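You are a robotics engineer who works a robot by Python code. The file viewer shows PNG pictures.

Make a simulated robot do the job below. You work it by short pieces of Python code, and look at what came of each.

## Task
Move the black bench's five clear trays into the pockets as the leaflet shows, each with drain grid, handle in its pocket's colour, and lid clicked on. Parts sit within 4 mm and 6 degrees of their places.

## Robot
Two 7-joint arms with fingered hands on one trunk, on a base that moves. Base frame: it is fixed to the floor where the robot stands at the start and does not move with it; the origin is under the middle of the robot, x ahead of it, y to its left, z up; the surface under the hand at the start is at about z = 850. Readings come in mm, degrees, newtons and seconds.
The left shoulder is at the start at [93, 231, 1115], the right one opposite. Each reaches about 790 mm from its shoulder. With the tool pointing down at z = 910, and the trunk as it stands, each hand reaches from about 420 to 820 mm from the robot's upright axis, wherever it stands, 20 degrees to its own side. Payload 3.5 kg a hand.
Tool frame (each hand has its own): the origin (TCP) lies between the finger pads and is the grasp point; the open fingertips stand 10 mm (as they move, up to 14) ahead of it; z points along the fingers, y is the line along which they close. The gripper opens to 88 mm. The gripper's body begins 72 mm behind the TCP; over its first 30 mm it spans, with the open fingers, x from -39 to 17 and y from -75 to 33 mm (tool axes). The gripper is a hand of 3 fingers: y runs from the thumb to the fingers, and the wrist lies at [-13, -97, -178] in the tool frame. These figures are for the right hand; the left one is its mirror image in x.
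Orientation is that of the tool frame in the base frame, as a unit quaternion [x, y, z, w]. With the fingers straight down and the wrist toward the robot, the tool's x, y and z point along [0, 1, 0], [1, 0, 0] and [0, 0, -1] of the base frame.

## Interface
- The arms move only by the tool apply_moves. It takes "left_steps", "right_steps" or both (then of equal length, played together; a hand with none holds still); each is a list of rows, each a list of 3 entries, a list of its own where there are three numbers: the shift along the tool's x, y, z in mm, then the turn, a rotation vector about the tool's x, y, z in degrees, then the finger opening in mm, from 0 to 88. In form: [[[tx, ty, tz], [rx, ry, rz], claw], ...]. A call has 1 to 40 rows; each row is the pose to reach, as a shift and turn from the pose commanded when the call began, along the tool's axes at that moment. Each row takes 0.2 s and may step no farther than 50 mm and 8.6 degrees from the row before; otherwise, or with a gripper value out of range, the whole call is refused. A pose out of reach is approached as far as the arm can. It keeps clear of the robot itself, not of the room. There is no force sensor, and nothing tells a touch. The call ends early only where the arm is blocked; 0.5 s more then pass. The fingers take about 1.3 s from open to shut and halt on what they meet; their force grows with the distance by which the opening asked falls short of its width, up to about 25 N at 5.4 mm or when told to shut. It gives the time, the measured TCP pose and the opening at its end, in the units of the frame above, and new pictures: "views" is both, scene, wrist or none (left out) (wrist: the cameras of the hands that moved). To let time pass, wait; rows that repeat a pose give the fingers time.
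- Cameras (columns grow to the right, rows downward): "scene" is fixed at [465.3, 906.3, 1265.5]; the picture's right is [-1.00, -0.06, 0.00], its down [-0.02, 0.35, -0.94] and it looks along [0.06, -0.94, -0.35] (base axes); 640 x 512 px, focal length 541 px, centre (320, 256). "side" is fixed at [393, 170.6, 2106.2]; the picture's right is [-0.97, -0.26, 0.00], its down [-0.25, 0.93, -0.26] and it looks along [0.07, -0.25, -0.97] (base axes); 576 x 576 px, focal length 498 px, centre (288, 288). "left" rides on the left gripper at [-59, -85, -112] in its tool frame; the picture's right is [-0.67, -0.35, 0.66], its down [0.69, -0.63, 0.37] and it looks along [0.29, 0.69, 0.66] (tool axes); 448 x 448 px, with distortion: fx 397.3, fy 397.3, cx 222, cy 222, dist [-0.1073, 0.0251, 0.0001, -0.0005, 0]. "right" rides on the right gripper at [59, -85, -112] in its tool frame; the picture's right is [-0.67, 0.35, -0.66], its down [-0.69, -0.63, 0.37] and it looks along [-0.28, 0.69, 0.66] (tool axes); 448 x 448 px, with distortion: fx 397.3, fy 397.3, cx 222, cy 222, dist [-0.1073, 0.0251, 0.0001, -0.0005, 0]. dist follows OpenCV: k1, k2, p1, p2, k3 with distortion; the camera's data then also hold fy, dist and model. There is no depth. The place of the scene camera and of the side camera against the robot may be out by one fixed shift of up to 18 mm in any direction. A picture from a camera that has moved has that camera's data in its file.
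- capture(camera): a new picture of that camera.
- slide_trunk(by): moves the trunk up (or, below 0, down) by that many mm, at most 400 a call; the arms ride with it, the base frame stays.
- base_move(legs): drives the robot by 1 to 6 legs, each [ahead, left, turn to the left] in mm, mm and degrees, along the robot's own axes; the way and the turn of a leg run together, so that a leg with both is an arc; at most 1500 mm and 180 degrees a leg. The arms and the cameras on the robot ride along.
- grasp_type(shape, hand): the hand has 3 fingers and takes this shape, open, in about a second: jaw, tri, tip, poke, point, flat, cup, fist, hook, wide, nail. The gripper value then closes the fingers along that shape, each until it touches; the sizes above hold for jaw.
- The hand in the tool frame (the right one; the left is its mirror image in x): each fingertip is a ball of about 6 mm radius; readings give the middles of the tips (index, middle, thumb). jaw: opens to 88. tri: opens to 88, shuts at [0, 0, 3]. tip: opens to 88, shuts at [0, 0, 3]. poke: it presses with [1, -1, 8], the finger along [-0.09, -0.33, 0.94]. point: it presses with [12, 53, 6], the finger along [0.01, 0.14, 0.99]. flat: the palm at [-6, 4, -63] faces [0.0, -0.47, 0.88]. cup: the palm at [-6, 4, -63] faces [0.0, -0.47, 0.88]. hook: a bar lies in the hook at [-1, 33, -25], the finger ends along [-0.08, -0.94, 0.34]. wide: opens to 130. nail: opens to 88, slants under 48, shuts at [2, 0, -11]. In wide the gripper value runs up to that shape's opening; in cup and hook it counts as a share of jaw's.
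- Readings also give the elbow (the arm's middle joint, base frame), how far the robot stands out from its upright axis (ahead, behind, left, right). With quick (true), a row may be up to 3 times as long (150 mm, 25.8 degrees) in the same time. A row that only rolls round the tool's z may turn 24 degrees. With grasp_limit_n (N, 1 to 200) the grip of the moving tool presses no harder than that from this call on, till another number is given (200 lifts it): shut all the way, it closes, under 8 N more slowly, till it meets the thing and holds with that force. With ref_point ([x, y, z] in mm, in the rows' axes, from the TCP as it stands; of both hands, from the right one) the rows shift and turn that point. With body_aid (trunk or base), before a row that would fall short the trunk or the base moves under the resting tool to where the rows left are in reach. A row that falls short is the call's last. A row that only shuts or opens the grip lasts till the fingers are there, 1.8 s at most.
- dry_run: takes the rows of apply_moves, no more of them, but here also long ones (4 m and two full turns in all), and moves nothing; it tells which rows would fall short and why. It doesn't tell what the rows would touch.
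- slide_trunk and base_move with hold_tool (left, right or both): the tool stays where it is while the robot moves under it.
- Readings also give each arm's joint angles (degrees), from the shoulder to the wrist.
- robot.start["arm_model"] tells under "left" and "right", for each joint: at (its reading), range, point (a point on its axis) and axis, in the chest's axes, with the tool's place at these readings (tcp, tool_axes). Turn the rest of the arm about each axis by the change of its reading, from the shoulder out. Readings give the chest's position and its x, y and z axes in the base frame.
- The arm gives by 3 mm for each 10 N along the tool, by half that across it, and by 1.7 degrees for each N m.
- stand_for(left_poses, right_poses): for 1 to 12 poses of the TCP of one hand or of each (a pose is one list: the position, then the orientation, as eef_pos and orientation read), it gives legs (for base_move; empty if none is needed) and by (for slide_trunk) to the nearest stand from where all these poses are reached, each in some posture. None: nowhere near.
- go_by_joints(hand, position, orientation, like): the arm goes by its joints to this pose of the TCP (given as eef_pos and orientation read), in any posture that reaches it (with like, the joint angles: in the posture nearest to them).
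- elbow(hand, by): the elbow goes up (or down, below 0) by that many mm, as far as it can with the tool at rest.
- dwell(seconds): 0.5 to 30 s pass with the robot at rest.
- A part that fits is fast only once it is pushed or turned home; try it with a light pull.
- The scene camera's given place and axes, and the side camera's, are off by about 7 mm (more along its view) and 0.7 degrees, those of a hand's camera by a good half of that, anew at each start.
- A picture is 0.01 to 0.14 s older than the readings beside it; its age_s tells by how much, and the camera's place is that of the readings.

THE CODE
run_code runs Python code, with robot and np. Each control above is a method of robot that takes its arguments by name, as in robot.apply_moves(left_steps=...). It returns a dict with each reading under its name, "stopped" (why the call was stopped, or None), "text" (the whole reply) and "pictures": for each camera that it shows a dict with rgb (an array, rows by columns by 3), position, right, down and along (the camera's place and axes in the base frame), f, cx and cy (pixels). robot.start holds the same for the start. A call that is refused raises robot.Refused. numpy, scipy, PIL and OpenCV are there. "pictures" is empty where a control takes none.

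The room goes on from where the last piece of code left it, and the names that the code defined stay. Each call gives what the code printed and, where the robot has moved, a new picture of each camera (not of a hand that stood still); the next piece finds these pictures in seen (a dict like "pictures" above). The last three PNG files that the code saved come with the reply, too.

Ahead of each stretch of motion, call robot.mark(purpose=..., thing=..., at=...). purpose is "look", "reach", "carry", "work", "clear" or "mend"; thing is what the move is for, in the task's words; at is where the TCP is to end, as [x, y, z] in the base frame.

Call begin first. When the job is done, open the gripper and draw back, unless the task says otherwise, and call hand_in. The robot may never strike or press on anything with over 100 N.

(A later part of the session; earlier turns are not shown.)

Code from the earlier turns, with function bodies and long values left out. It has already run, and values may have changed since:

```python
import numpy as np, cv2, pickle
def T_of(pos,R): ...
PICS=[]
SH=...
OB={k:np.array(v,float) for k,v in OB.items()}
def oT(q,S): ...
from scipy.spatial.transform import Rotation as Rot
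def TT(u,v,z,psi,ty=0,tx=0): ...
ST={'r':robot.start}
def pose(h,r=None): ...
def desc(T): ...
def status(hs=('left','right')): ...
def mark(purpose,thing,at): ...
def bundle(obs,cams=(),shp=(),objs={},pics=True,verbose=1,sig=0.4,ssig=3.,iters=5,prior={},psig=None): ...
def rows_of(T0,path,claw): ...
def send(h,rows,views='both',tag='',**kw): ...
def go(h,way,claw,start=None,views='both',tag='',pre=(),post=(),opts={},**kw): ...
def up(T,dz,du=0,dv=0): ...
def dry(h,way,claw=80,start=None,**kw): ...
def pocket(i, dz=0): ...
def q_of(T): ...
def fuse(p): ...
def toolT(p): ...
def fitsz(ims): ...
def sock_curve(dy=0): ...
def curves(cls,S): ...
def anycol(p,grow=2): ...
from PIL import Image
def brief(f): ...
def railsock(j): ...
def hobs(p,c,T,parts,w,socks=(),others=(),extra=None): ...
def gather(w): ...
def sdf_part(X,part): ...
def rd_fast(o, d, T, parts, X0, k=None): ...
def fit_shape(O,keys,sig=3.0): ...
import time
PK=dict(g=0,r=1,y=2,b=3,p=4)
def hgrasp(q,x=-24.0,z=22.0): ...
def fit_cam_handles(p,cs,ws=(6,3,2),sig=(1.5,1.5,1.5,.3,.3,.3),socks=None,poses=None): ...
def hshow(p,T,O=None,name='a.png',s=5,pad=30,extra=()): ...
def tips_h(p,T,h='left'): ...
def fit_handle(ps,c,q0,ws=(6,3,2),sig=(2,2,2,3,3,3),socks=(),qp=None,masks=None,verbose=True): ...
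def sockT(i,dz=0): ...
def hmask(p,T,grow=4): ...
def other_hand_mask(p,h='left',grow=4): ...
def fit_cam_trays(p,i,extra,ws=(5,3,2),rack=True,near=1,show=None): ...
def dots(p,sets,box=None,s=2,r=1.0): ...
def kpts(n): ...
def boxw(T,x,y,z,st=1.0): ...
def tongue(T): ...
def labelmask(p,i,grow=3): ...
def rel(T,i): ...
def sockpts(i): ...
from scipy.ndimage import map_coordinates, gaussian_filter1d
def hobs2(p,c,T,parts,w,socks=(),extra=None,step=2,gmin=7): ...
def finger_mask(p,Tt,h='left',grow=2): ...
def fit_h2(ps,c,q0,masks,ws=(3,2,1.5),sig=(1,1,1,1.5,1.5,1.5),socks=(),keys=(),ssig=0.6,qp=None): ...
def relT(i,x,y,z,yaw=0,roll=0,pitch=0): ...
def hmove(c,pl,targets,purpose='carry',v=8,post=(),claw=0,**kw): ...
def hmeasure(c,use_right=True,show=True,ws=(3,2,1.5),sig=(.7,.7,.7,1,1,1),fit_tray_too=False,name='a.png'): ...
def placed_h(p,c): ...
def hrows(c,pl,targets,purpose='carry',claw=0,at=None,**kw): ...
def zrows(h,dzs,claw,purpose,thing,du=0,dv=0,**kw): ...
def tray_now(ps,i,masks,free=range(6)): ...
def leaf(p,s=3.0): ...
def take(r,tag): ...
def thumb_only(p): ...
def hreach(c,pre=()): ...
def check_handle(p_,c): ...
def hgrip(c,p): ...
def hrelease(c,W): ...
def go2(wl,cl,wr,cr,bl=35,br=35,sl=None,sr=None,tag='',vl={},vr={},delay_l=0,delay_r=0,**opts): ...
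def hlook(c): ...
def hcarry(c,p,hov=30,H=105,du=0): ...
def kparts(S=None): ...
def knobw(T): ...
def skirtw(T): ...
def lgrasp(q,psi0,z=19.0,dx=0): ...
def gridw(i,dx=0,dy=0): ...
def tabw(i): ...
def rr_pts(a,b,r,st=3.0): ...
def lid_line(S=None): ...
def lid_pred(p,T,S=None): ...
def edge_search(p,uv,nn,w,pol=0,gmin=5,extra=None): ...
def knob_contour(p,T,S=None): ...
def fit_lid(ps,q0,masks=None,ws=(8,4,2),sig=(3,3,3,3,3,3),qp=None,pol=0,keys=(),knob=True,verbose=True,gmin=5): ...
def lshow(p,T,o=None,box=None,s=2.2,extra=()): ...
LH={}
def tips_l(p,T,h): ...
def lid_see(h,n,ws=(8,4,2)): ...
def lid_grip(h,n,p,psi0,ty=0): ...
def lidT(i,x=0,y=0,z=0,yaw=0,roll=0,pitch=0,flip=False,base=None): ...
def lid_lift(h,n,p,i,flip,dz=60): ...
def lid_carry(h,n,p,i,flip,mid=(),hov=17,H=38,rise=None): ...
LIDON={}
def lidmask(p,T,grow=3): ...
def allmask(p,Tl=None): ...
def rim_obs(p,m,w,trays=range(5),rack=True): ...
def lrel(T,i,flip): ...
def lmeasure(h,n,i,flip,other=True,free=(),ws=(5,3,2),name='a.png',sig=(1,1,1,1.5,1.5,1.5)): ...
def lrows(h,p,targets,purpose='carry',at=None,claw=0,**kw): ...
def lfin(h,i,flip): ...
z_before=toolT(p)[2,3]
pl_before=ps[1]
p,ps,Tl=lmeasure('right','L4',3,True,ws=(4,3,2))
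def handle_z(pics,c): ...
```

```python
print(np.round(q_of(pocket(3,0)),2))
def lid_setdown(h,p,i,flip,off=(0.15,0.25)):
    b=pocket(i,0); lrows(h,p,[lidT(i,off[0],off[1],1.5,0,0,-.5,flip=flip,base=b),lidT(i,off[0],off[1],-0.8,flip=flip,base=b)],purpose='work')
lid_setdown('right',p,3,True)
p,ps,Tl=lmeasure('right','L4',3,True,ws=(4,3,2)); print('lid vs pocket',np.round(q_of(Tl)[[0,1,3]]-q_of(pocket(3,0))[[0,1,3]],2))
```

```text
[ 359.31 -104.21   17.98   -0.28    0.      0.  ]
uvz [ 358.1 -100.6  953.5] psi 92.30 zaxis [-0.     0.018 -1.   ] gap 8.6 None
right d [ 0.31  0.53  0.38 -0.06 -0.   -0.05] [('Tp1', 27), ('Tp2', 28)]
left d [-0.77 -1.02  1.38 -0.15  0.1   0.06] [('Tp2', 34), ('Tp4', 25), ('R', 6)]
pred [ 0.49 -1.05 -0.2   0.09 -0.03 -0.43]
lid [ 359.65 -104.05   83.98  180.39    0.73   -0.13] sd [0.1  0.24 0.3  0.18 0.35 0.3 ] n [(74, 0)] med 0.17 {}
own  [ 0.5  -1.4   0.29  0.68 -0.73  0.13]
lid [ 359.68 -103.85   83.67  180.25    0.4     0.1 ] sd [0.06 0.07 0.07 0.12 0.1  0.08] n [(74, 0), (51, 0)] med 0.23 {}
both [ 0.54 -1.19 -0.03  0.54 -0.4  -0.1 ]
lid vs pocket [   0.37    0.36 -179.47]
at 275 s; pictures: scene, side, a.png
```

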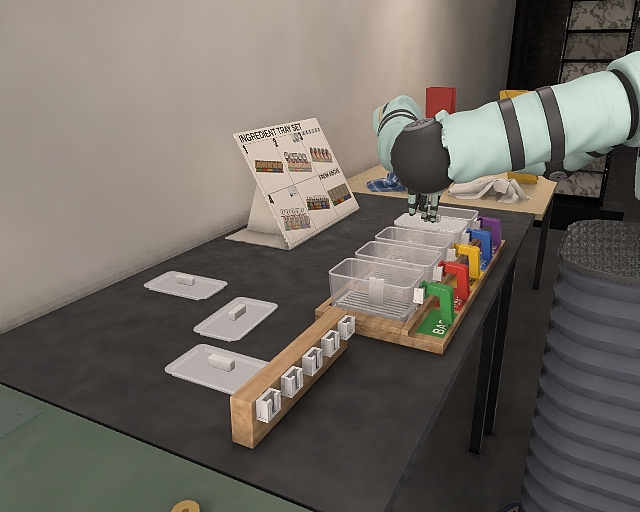

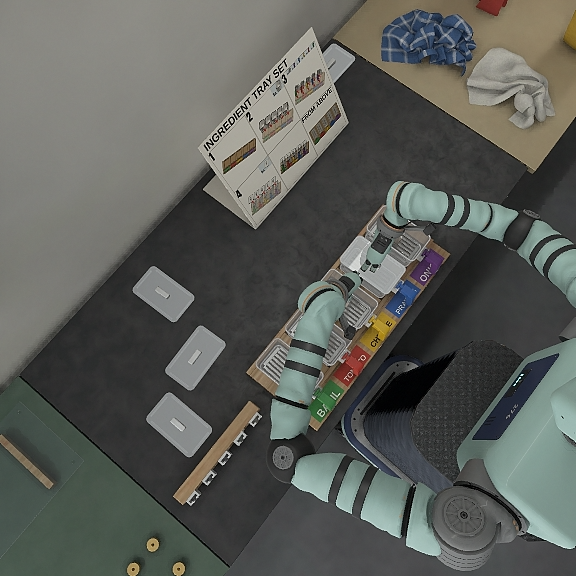

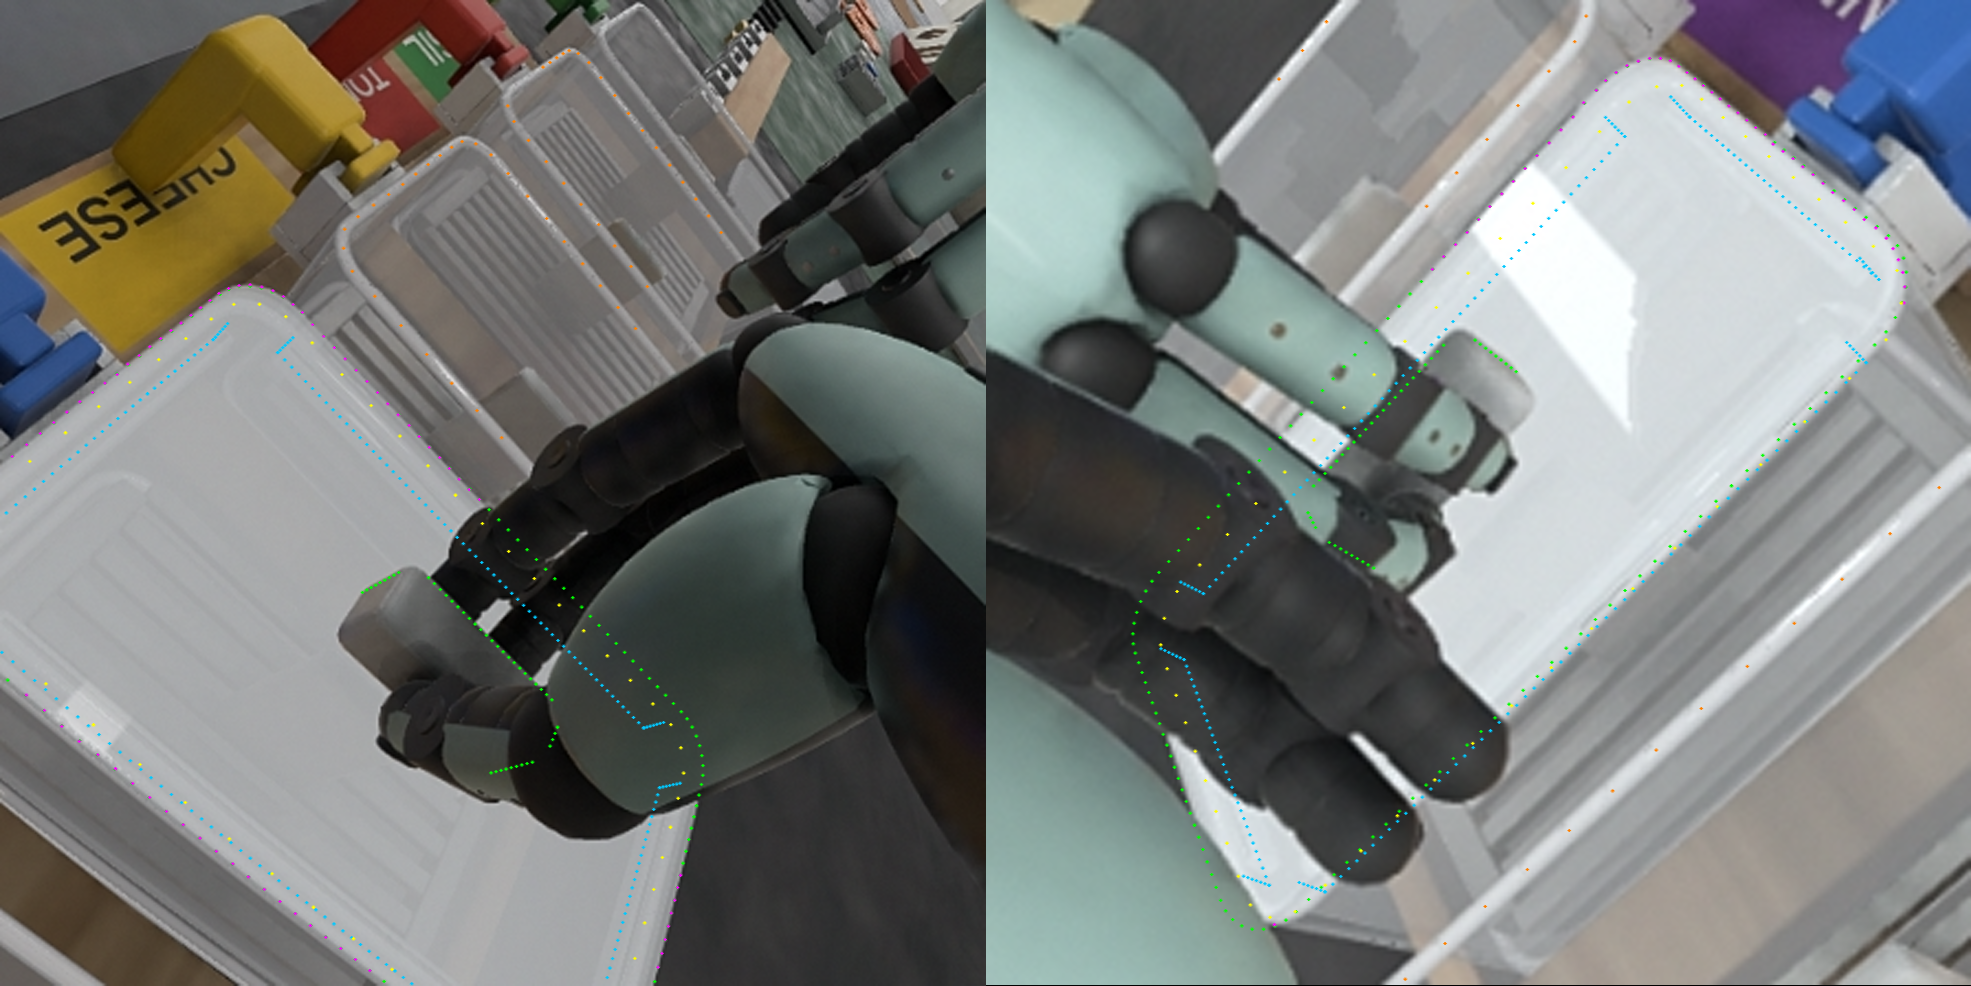

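```python
def lid_release(h,n,i,flip,Tl,W):
    T0=pose(h); mark('clear','lid',W[:3,3]); send(h,rows_of(T0,[T0],30),views=None,grasp_limit_n=10)
    g=ST['r'][h+'_finger_gap']; print('gap after opening',g); assert g>24
    LIDON[i]=Tl; q=q_of(Tl); OB['Tp%d'%i][[0,1,3]]=[q[0]-.15,q[1]-.25,(q[3]+90)%180-90]
G2=lgrasp(OB['L2'],0); print(desc(G2)); WR=TT(362,-112,1000,90)
Pp=TT(361.4,7,SH['zb']+18+71.7-6+20,-90)
r3=dry('left',[up(G2,110,-25,-30),G2,up(G2,125),up(Pp,45),Pp],0,blend=[35,0,40,30])
if 'every row' in r3['text']:
    lid_release('right','L4',3,True,Tl,WR); T0=pose('right')
    mark('reach','lid',G2[:3,3])
    go2([up(G2,105,-20,-25),up(G2,25)],30,[up(T0,28),WR],30,bl=40,br=15,vl=dict(v=42,w=8,v1=8),vr=dict(v=30,v0=8),tag='over L2')
    p=lid_see('left','L2')
```

```text
uvz [570.4 343.7 868.3] psi 2.89 zaxis [ 0.  0. -1.]
dry 31 rows: every row is in reach
gap after opening 26.3
dry 16 every row is in reach
t 281.7 stand [-84.8  45.2  -2.9] chest [-69.7, 80.4, 1251.2] trunk [-325.0, 130.0]
left uvz [571.4 343.6 890.2] psi 2.72 zaxis [ 0.006  0.001 -1.   ] gap 30.6 q [54.5, 45.7, -55.6, 58.5, 63.8, -52.2, 49.8] elbow [ 204.  432. 1143.]
right uvz [ 360.4 -113.3 1001.6] psi 89.96 zaxis [ 0.005  0.003 -1.   ] gap 28.3 q [41.7, 38.1, -24.8, 97.1, 116.6, -107.2, -13.6] elbow [ 138. -355. 1086.]
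lid [570.37 345.12  -1.25  92.89  -0.01   0.03] sd [0.1  0.08 0.17 0.15 0.16 0.16] n [(76, 0)] med 0.06 {}
TCP in lid [-0.9 -0.9 42.5] tips [[-6.3, -22.3, 38.9], [8.5, -22.0, 39.4], [-0.5, 21.3, 40.8]] gap 30.6
at 282 s; pictures: scene, right, left, side, a.png
```

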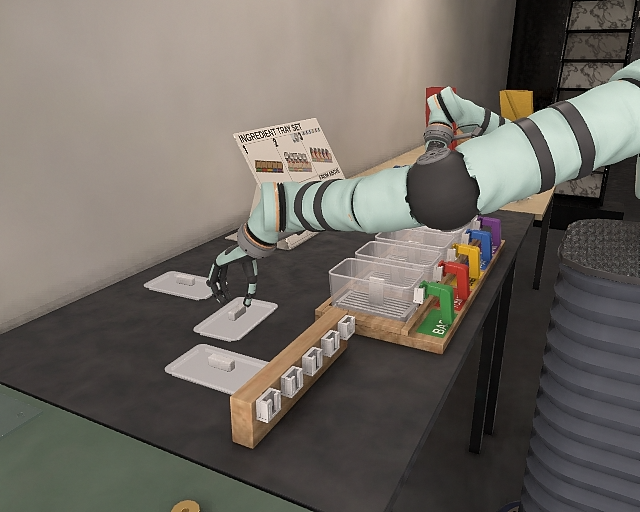

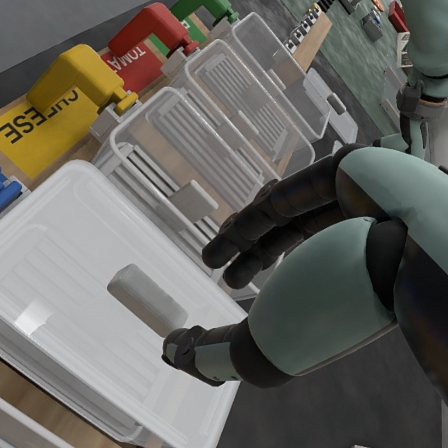

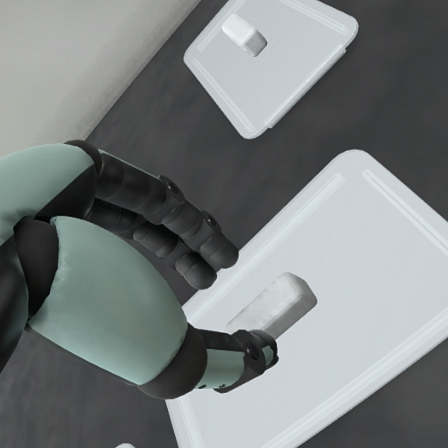

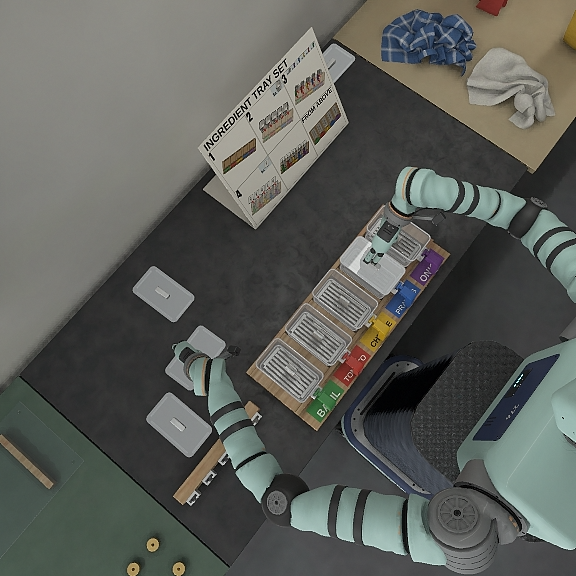

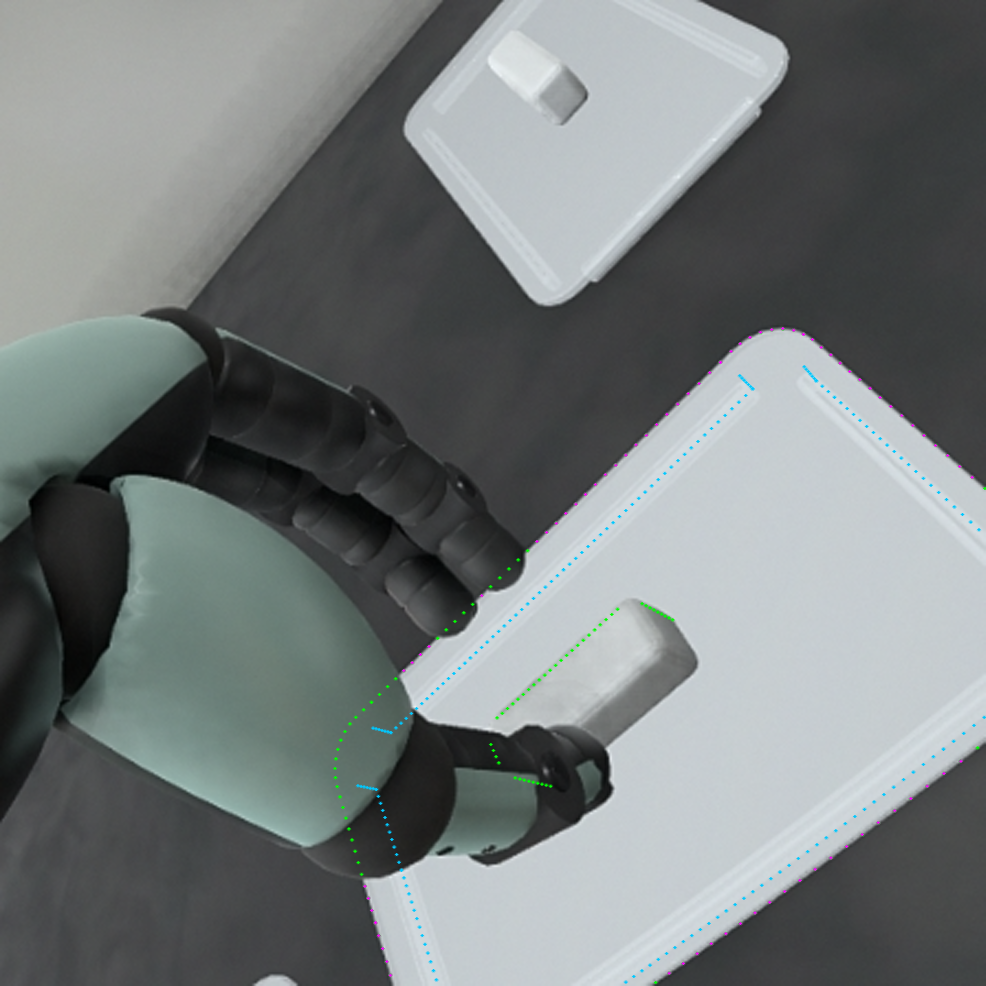

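```python
pr=ST['pics']['right']; m=allmask(pr)
for w in (4,2.5,2):
    o=rim_obs(pr,m,w,(0,1,2)); bundle(o,objs={},pics=True,verbose=0,sig=max(.4,w/5),iters=3)
print(np.round(pr['d'],2)); q,O=fit_lid([pr],q_of(LIDON[3]),ws=(4,2),sig=(1,1,.5,1,.5,.5),knob=False,gmin=3); LIDON[3]=oT(q,SH)
p=lid_grip('left','L2',p,0)
assert 4<ST['r']['left_finger_gap']<14
def lid_carry(h,n,p,i,flip,mid=(),hov=17,H=38):
    Tt=toolT(p); Hi=np.linalg.inv(LH[h]); zt=(lidT(i,z=H,flip=flip)@Hi)[2,3]
    way=[up(Tt,zt-Tt[2,3])]+list(mid)+[lidT(i,z=H,flip=flip)@Hi,lidT(i,z=hov,flip=flip)@Hi]; fin=lidT(i,flip=flip)@Hi; bl=[30]+[60]*len(mid)+[18]
    r=dry(h,way+[fin],0,blend=bl+[0]); print(desc(fin))
    if 'every row' not in r['text']: return False
    mark('carry','lid',fin[:3,3]); go(h,way,0,start=Tt,blend=bl,v=40,w=7.5,v0=7,v1=7,tag=n+' over tray'); return True
if lid_carry('left','L2',p,2,False):
    p,ps,Tl=lmeasure('left','L2',2,False,ws=(12,8,4,2),sig=(2,2,2,3,3,3),name='b.png'); tips_l(p,Tl,'left'); status()
```

```text
[-0.22 -0.13  0.45 -0.12  0.04 -0.03]
lid [ 359.17 -103.12   83.96 -180.16    0.05   -0.58] sd [0.09 0.11 0.19 0.17 0.16 0.24] n [(102, 0)] med 0.24 {}
6 rows; end uvz [570.3 344.4 869.9] psi 2.72 zaxis [-0.001 -0.002 -1.   ] gap 10.4 | err [-0.1 -0.8  3.8] 0.20 deg q [ 54.  43. -56.  54.  63. -49.  47.]
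lid [570.38 344.39  -0.76  92.8    0.04   0.09] sd [0.2  0.08 0.25 0.16 0.31 0.27] n [(74, 0)] med 0.05 {}
TCP in lid [-0.7  0.1 21. ] tips [[-6.0, -11.2, 17.2], [9.3, -12.3, 16.8], [-1.2, 16.0, 17.6]] gap 10.4
dry 18 rows: every row is in reach
uvz [360.8   7.1 953.9] psi -90.39 zaxis [ 0. -0. -1.]
18 rows; end uvz [363.2   8.1 970.1] psi -90.15 zaxis [ 0.    -0.002 -1.   ] gap 9.6 | err [ 2.4  1.  -0.8] 0.26 deg q [ 62.  33. -60.  91. 102. -70.  -8.]
left d [ 0.42 -0.43  1.08 -0.03  0.1   0.03] [('Tp2', 6), ('Tp4', 32), ('R', 4)]
right d [ 0.06  0.18  0.1  -0.09  0.06  0.01] [('Tp0', 28), ('Tp1', 18), ('Tp2', 14), ('R', 5)]
pred [ 1.91  0.1  15.44  0.18  0.01 -0.02]
lid [364.52  11.53 105.67  -3.48   4.02   2.97] sd [0.09 0.31 0.47 0.34 0.49 0.45] n [(63, 0)] med 0.41 {}
own  [ 3.    4.61 21.97 -3.22  4.02  2.97]
lid [364.61  11.93 106.02  -3.39   4.29   3.2 ] sd [0.09 0.17 0.11 0.25 0.15 0.12] n [(60, 0), (29, 0)] med 0.6 {}
both [ 3.08  5.01 22.32 -3.14  4.29  3.2 ]
TCP in lid [-2.4 -3.8 14.3] tips [[-7.2, -13.3, 11.0], [6.7, -14.8, 13.1], [-2.9, 7.0, 10.9]] gap 9.6
t 288.6 stand [-84.8  45.2  -2.9] chest [-69.9, 79.5, 1250.4] trunk [-325.0, 130.0]
left uvz [363.2   8.1 970.1] psi -90.15 zaxis [ 0.    -0.002 -1.   ] gap 9.6 q [62.5, 32.6, -60.0, 90.9, 102.3, -70.0, -7.6] elbow [ 238.  358. 1145.]
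right uvz [ 362.2 -114.  1000.4] psi 89.96 zaxis [ 0.005  0.003 -1.   ] gap 28.3 q [41.8, 38.1, -24.8, 97.0, 116.6, -107.2, -13.7] elbow [ 140. -355. 1085.]
at 289 s; pictures: scene, left, side, a.png, b.png
```

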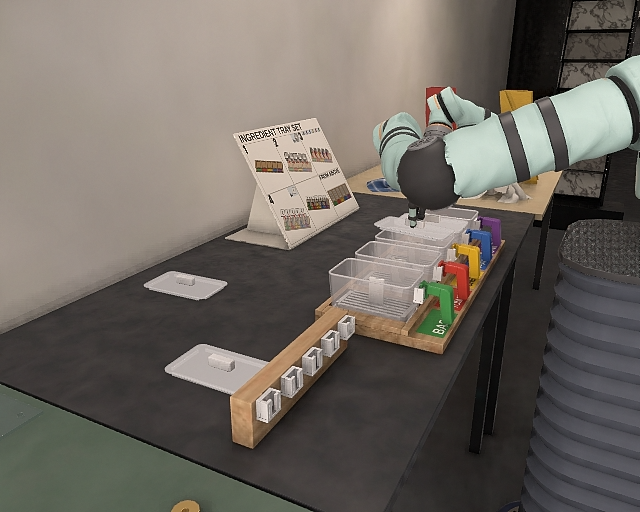

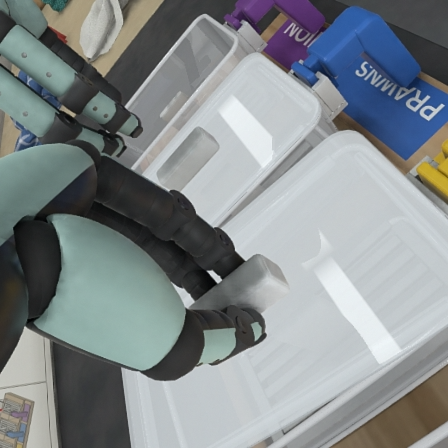

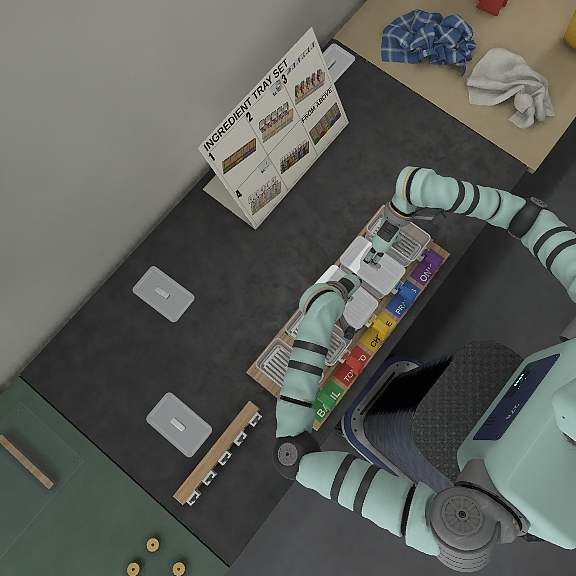

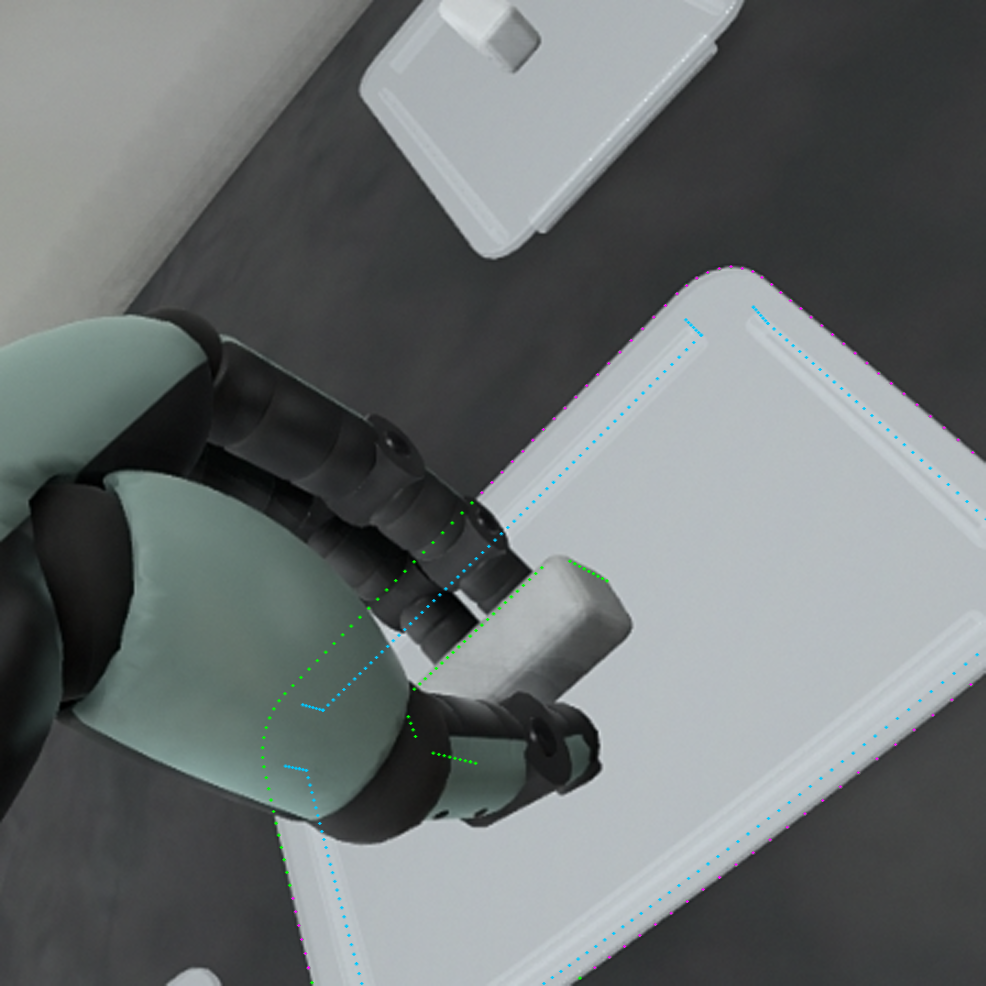

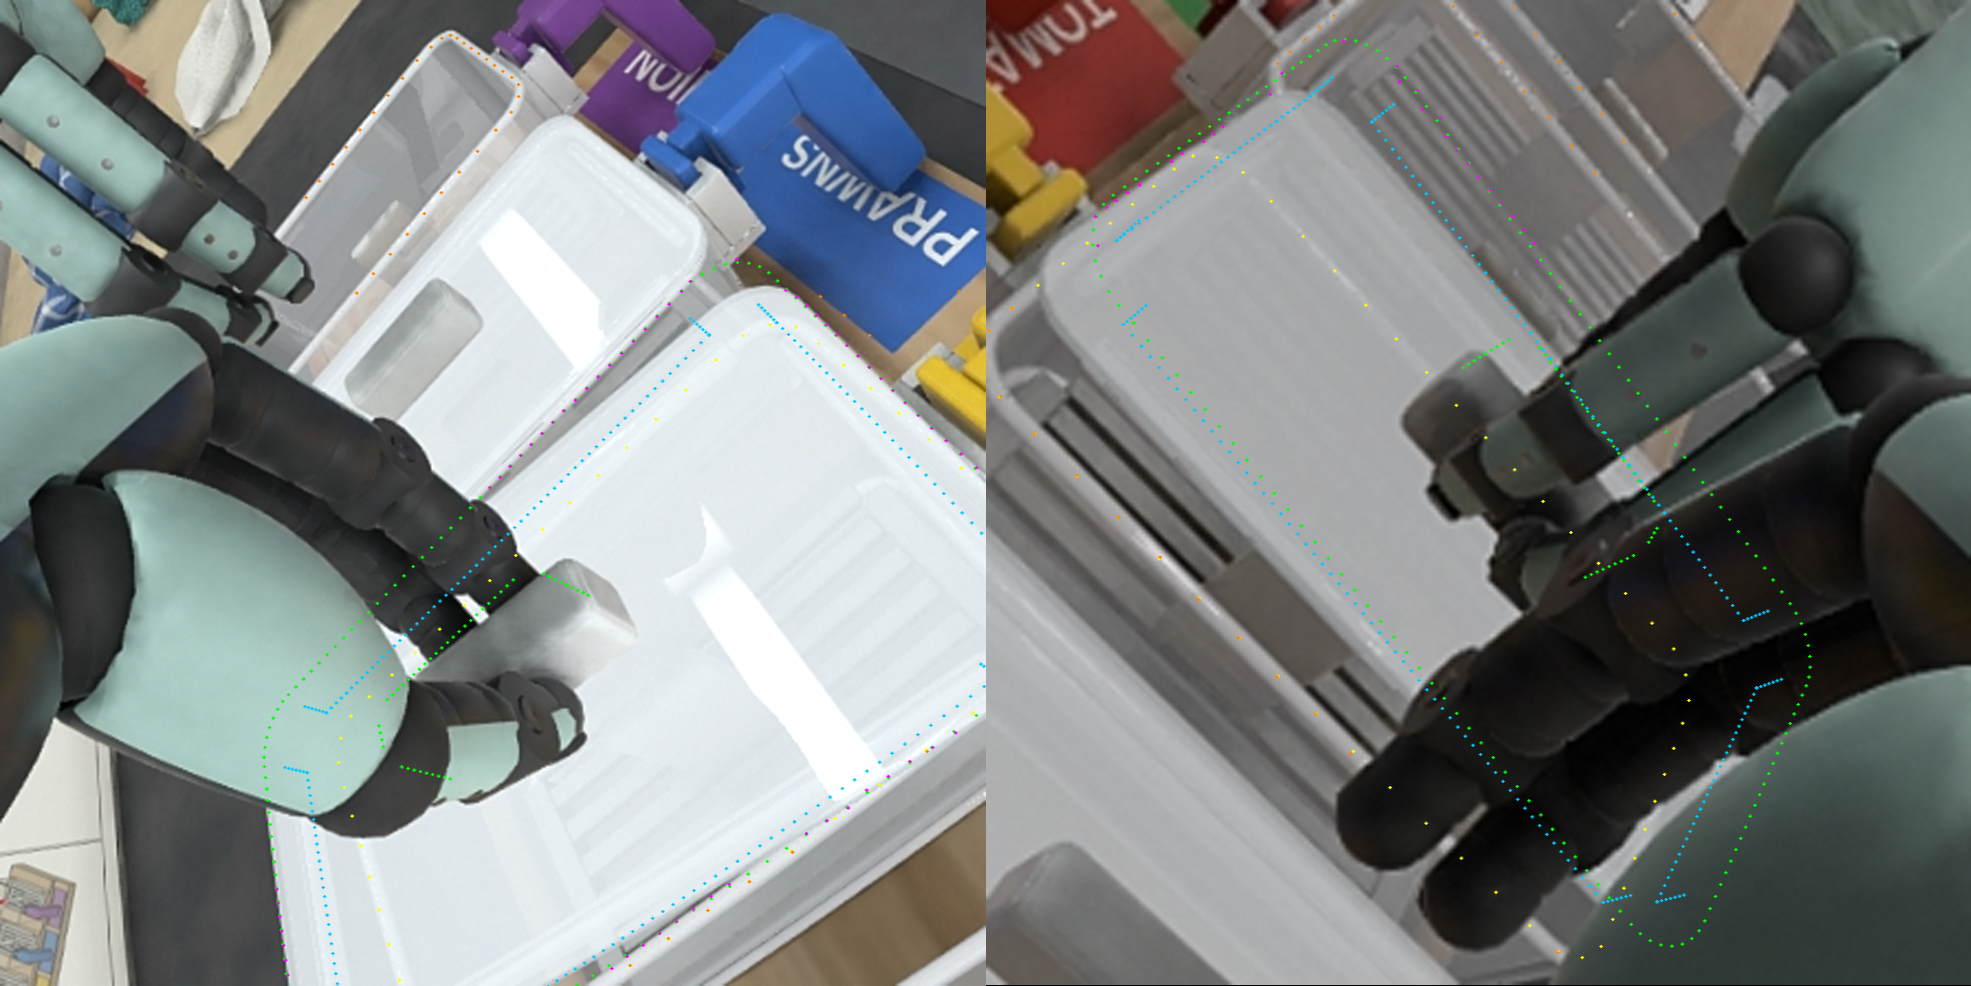

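```python
from scipy.optimize import differential_evolution
from scipy.ndimage import gaussian_filter
def lid_search(ps,T0,masks,span=(4,5,4,8,14,8),seed=0,pivot=(0,0,17)):
    G=[]
    for p_,m in zip(ps,masks):
        g=p_['rgb'].astype(np.float32).mean(2); gx=gaussian_filter(g,1.0,order=(0,1)); gy=gaussian_filter(g,1.0,order=(1,0))
        mm=p_['mask']|(m if m is not None else False); gx[mm]=0; gy[mm]=0; G.append((gx,gy))
    Pv=T_of(pivot,np.eye(3))
    def Tof(x): return T0@Pv@T_of(x[:3],Rot.from_euler('ZXY',x[3:],degrees=True).as_matrix())@np.linalg.inv(Pv)
    def f(x):
        T=Tof(x); s=0
        for p_,(gx,gy) in zip(ps,G):
            uv,nn,vis=lid_pred(p_,T); c=[uv[:,1],uv[:,0]]
            e=-(map_coordinates(gx,c,order=1)*nn[:,0]+map_coordinates(gy,c,order=1)*nn[:,1])
            s+=(np.tanh(np.where(e>0,e,-.3*e)/6)*vis).sum()
            ku,kn,_,_=knob_contour(p_,T); c=[ku[:,1],ku[:,0]]
            s+=.4*np.tanh(abs(map_coordinates(gx,c,order=1)*kn[:,0]+map_coordinates(gy,c,order=1)*kn[:,1])/4).sum()
        return -s+0.5*((x/np.array(span))**2).sum()
    r=differential_evolution(f,[(-s,s) for s in span],seed=seed,popsize=10,maxiter=45,tol=1e-3,polish=False)
    print('search',np.round(r.x,1),round(-r.fun,1)); return Tof(r.x)
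t=time.time()
pg=[x for x in PICS if x.get('tag')=='L2 gripped' and x['cam']=='left'][-1]
H0=np.linalg.inv(toolT(pg))@oT(np.array([570.38,344.39,-0.76,92.8,0.04,0.09]),SH)
Ts=lid_search(ps,toolT(p)@H0,[None,other_hand_mask(ps[1],'left')]); print(time.time()-t)
LH['left']=np.linalg.inv(toolT(p))@Ts
p,ps,Tl=lmeasure('left','L2',2,False,ws=(3,2.5,2),sig=(1,1,1,2,2,2)); tips_l(p,Tl,'left')
```

```text
search [-0.5 -0.1  0.4 -3.8  3.4 -2.3] 130.8
30.80770707130432
left d [ 0.4  -0.39  1.04 -0.02  0.1   0.04] [('Tp2', 5), ('Tp4', 33), ('R', 4)]
right d [ 0.07  0.18  0.06 -0.1   0.06  0.  ] [('Tp0', 28), ('Tp1', 18), ('Tp2', 14), ('R', 6)]
pred [ 2.17  1.01 15.94 -3.62  3.43 -2.31]
lid [363.9    7.76  99.44  -4.07   3.09  -2.49] sd [0.1  0.19 0.26 0.2  0.31 0.3 ] n [(69, 0)] med 0.16 {}
own  [ 2.41  0.84 15.74 -3.64  3.09 -2.5 ]
lid [364.13   7.95  99.72  -4.28   3.42  -2.06] sd [0.06 0.11 0.09 0.15 0.1  0.11] n [(69, 0), (48, 0)] med 0.36 {}
both [ 2.63  1.02 16.02 -3.85  3.42 -2.06]
TCP in lid [-0.6  0.4 20.5] tips [[-5.6, -9.1, 17.5], [8.5, -10.4, 18.3], [-1.6, 11.3, 17.3]] gap 9.6
at 289 s; pictures: a.png
```

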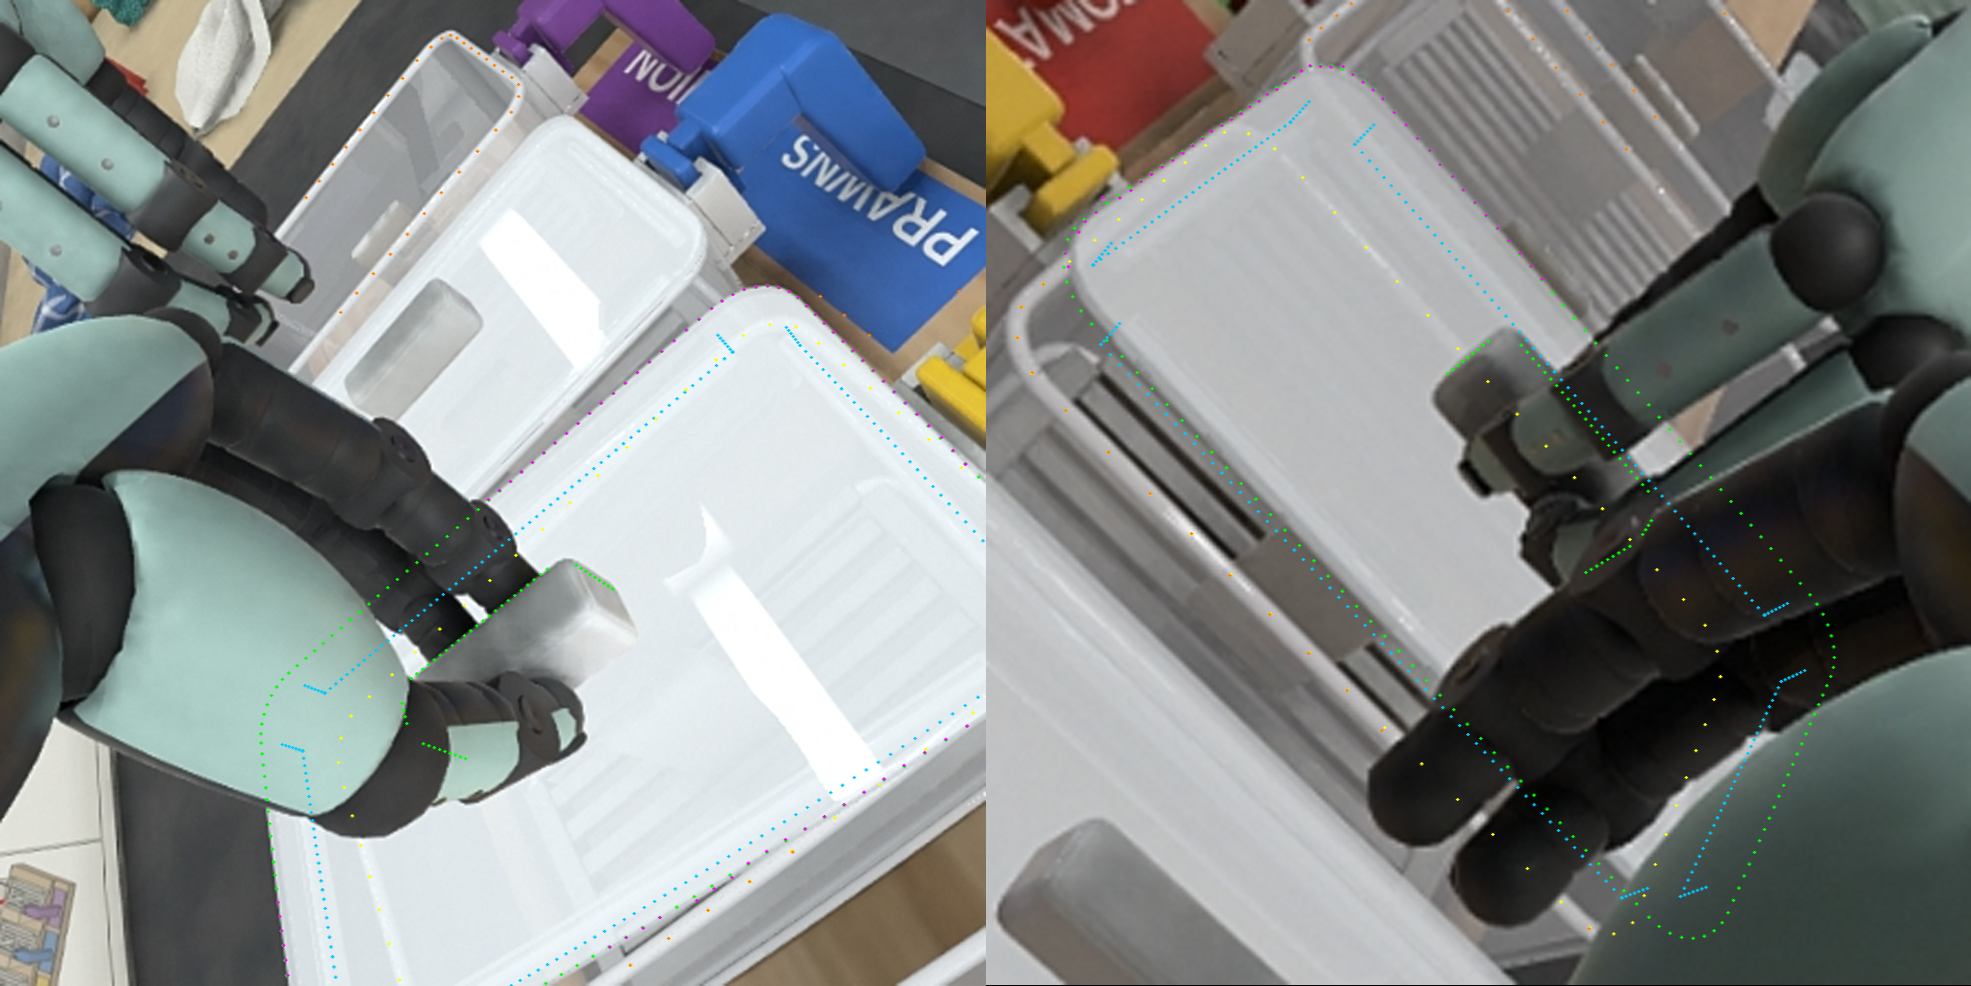

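```python
lrows('left',p,[lidT(2,1.0,.4,13,-1.3,1.1,-.7),lidT(2,z=9.2)],at=lfin('left',2,False))
p,ps,Tl=lmeasure('left','L2',2,False,ws=(4,2.5,2))
```

```text
uvz [360.1   8.2 963.8] psi -86.25 zaxis [-0.04  -0.063 -0.997] gap 9.6 None
left d [-0.    0.38  0.53 -0.1   0.05  0.05] [('Tp4', 35), ('R', 3)]
right d [ 0.14  0.13  0.05 -0.11  0.06 -0.  ] [('Tp0', 25), ('Tp1', 17), ('Tp2', 11), ('R', 6)]
pred [-0.49  0.84  9.5   0.02 -0.09  0.19]
lid [360.71   7.54  92.86  -0.61  -0.51  -0.25] sd [0.09 0.19 0.23 0.18 0.29 0.27] n [(73, 0)] med 0.08 {}
own  [-0.79  0.6   9.16 -0.24 -0.51 -0.25]
lid [360.84   7.68  93.02  -0.72  -0.3    0.03] sd [0.06 0.08 0.08 0.12 0.1  0.1 ] n [(73, 0), (39, 0)] med 0.17 {}
both [-0.65  0.74  9.32 -0.35 -0.3   0.03]
at 289 s; pictures: scene, left, side, a.png
```

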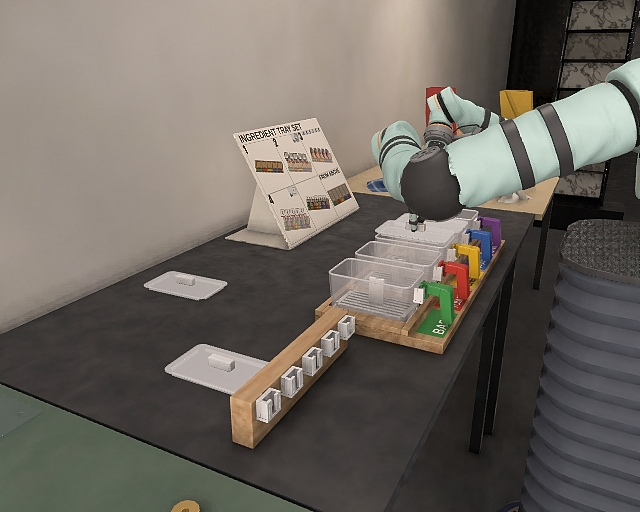

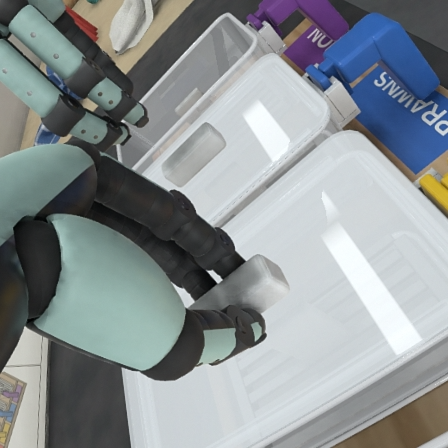

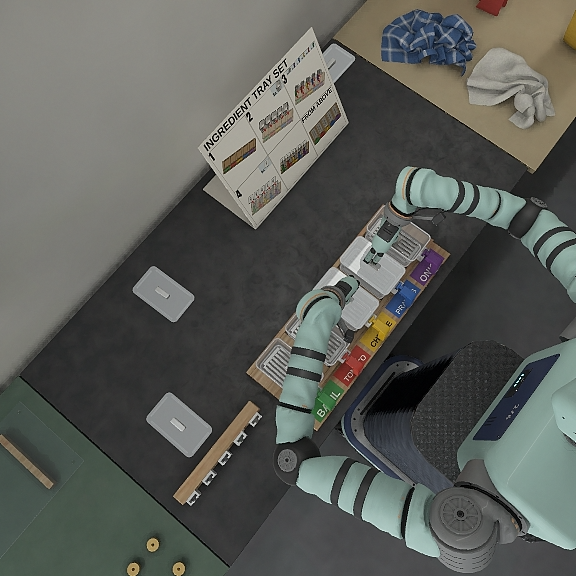

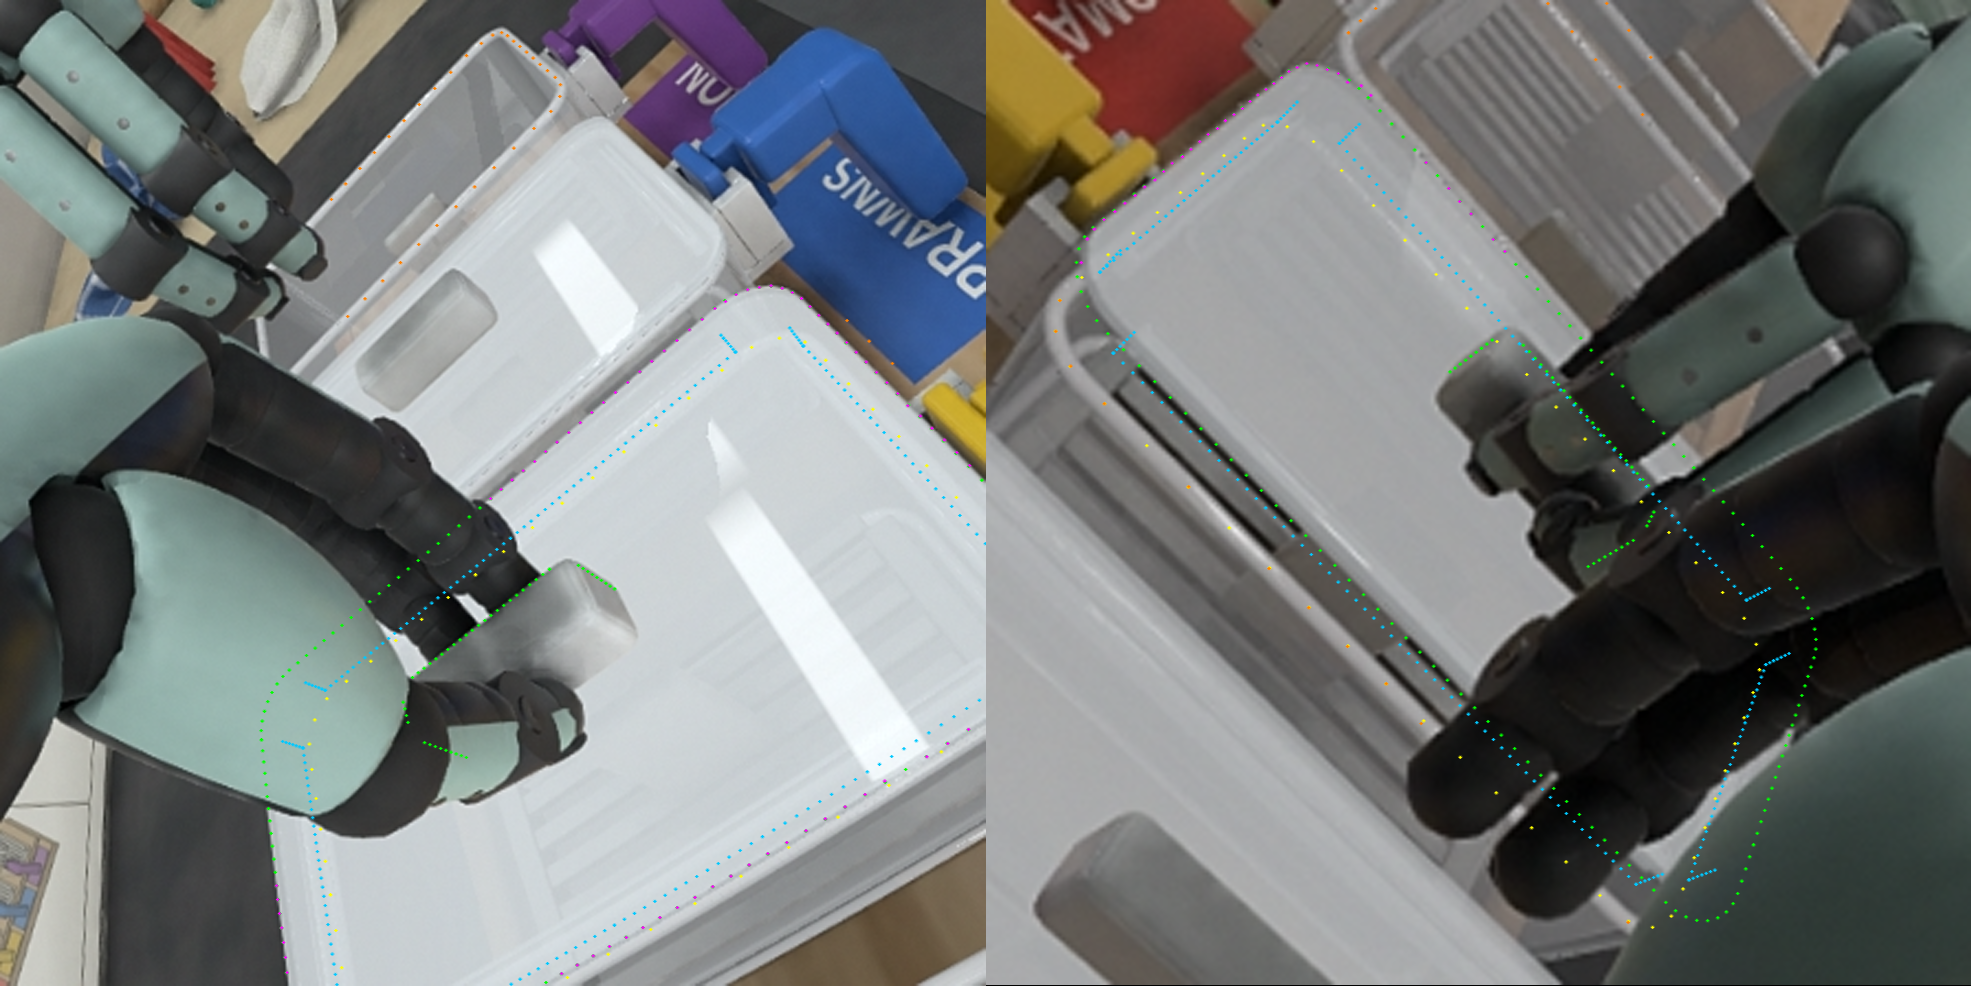

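```python
lrows('left',p,[lidT(2,0.05,0.1,z,-0.05,-.15,0) for z in (8.3,5.5,2.5,-0.5)],at=lfin('left',2,False))
p,ps,Tl=lmeasure('left','L2',2,False,ws=(4,2.5,2)); tips_l(p,Tl,'left')
```

```text
uvz [360.8   5.9 954.8] psi -85.69 zaxis [-0.033 -0.058 -0.998] gap 9.7 None
left d [ 0.11  0.06 -0.02 -0.01  0.02 -0.  ] [('Tp2', 4), ('Tp4', 32)]
right d [ 0.07  0.34  0.11 -0.1   0.06  0.03] [('Tp0', 25), ('Tp1', 25), ('R', 4)]
pred [ 0.06 -1.66  0.19  0.15 -0.08 -0.28]
lid [361.46   5.29  83.66  -0.24   0.29   0.2 ] sd [0.09 0.19 0.24 0.18 0.29 0.27] n [(74, 0)] med 0.11 {}
own  [-0.02 -1.65 -0.04  0.12  0.29  0.2 ]
lid [361.54   5.61  84.03  -0.27   0.71   0.54] sd [0.05 0.08 0.08 0.12 0.09 0.09] n [(74, 0), (50, 0)] med 0.23 {}
both [ 0.05 -1.33  0.33  0.09  0.71  0.54]
TCP in lid [-0.7  0.3 20.5] tips [[-5.1, -9.6, 16.6], [8.5, -10.4, 18.5], [-1.7, 11.2, 17.2]] gap 9.7
at 290 s; pictures: scene, left, side, a.png
```

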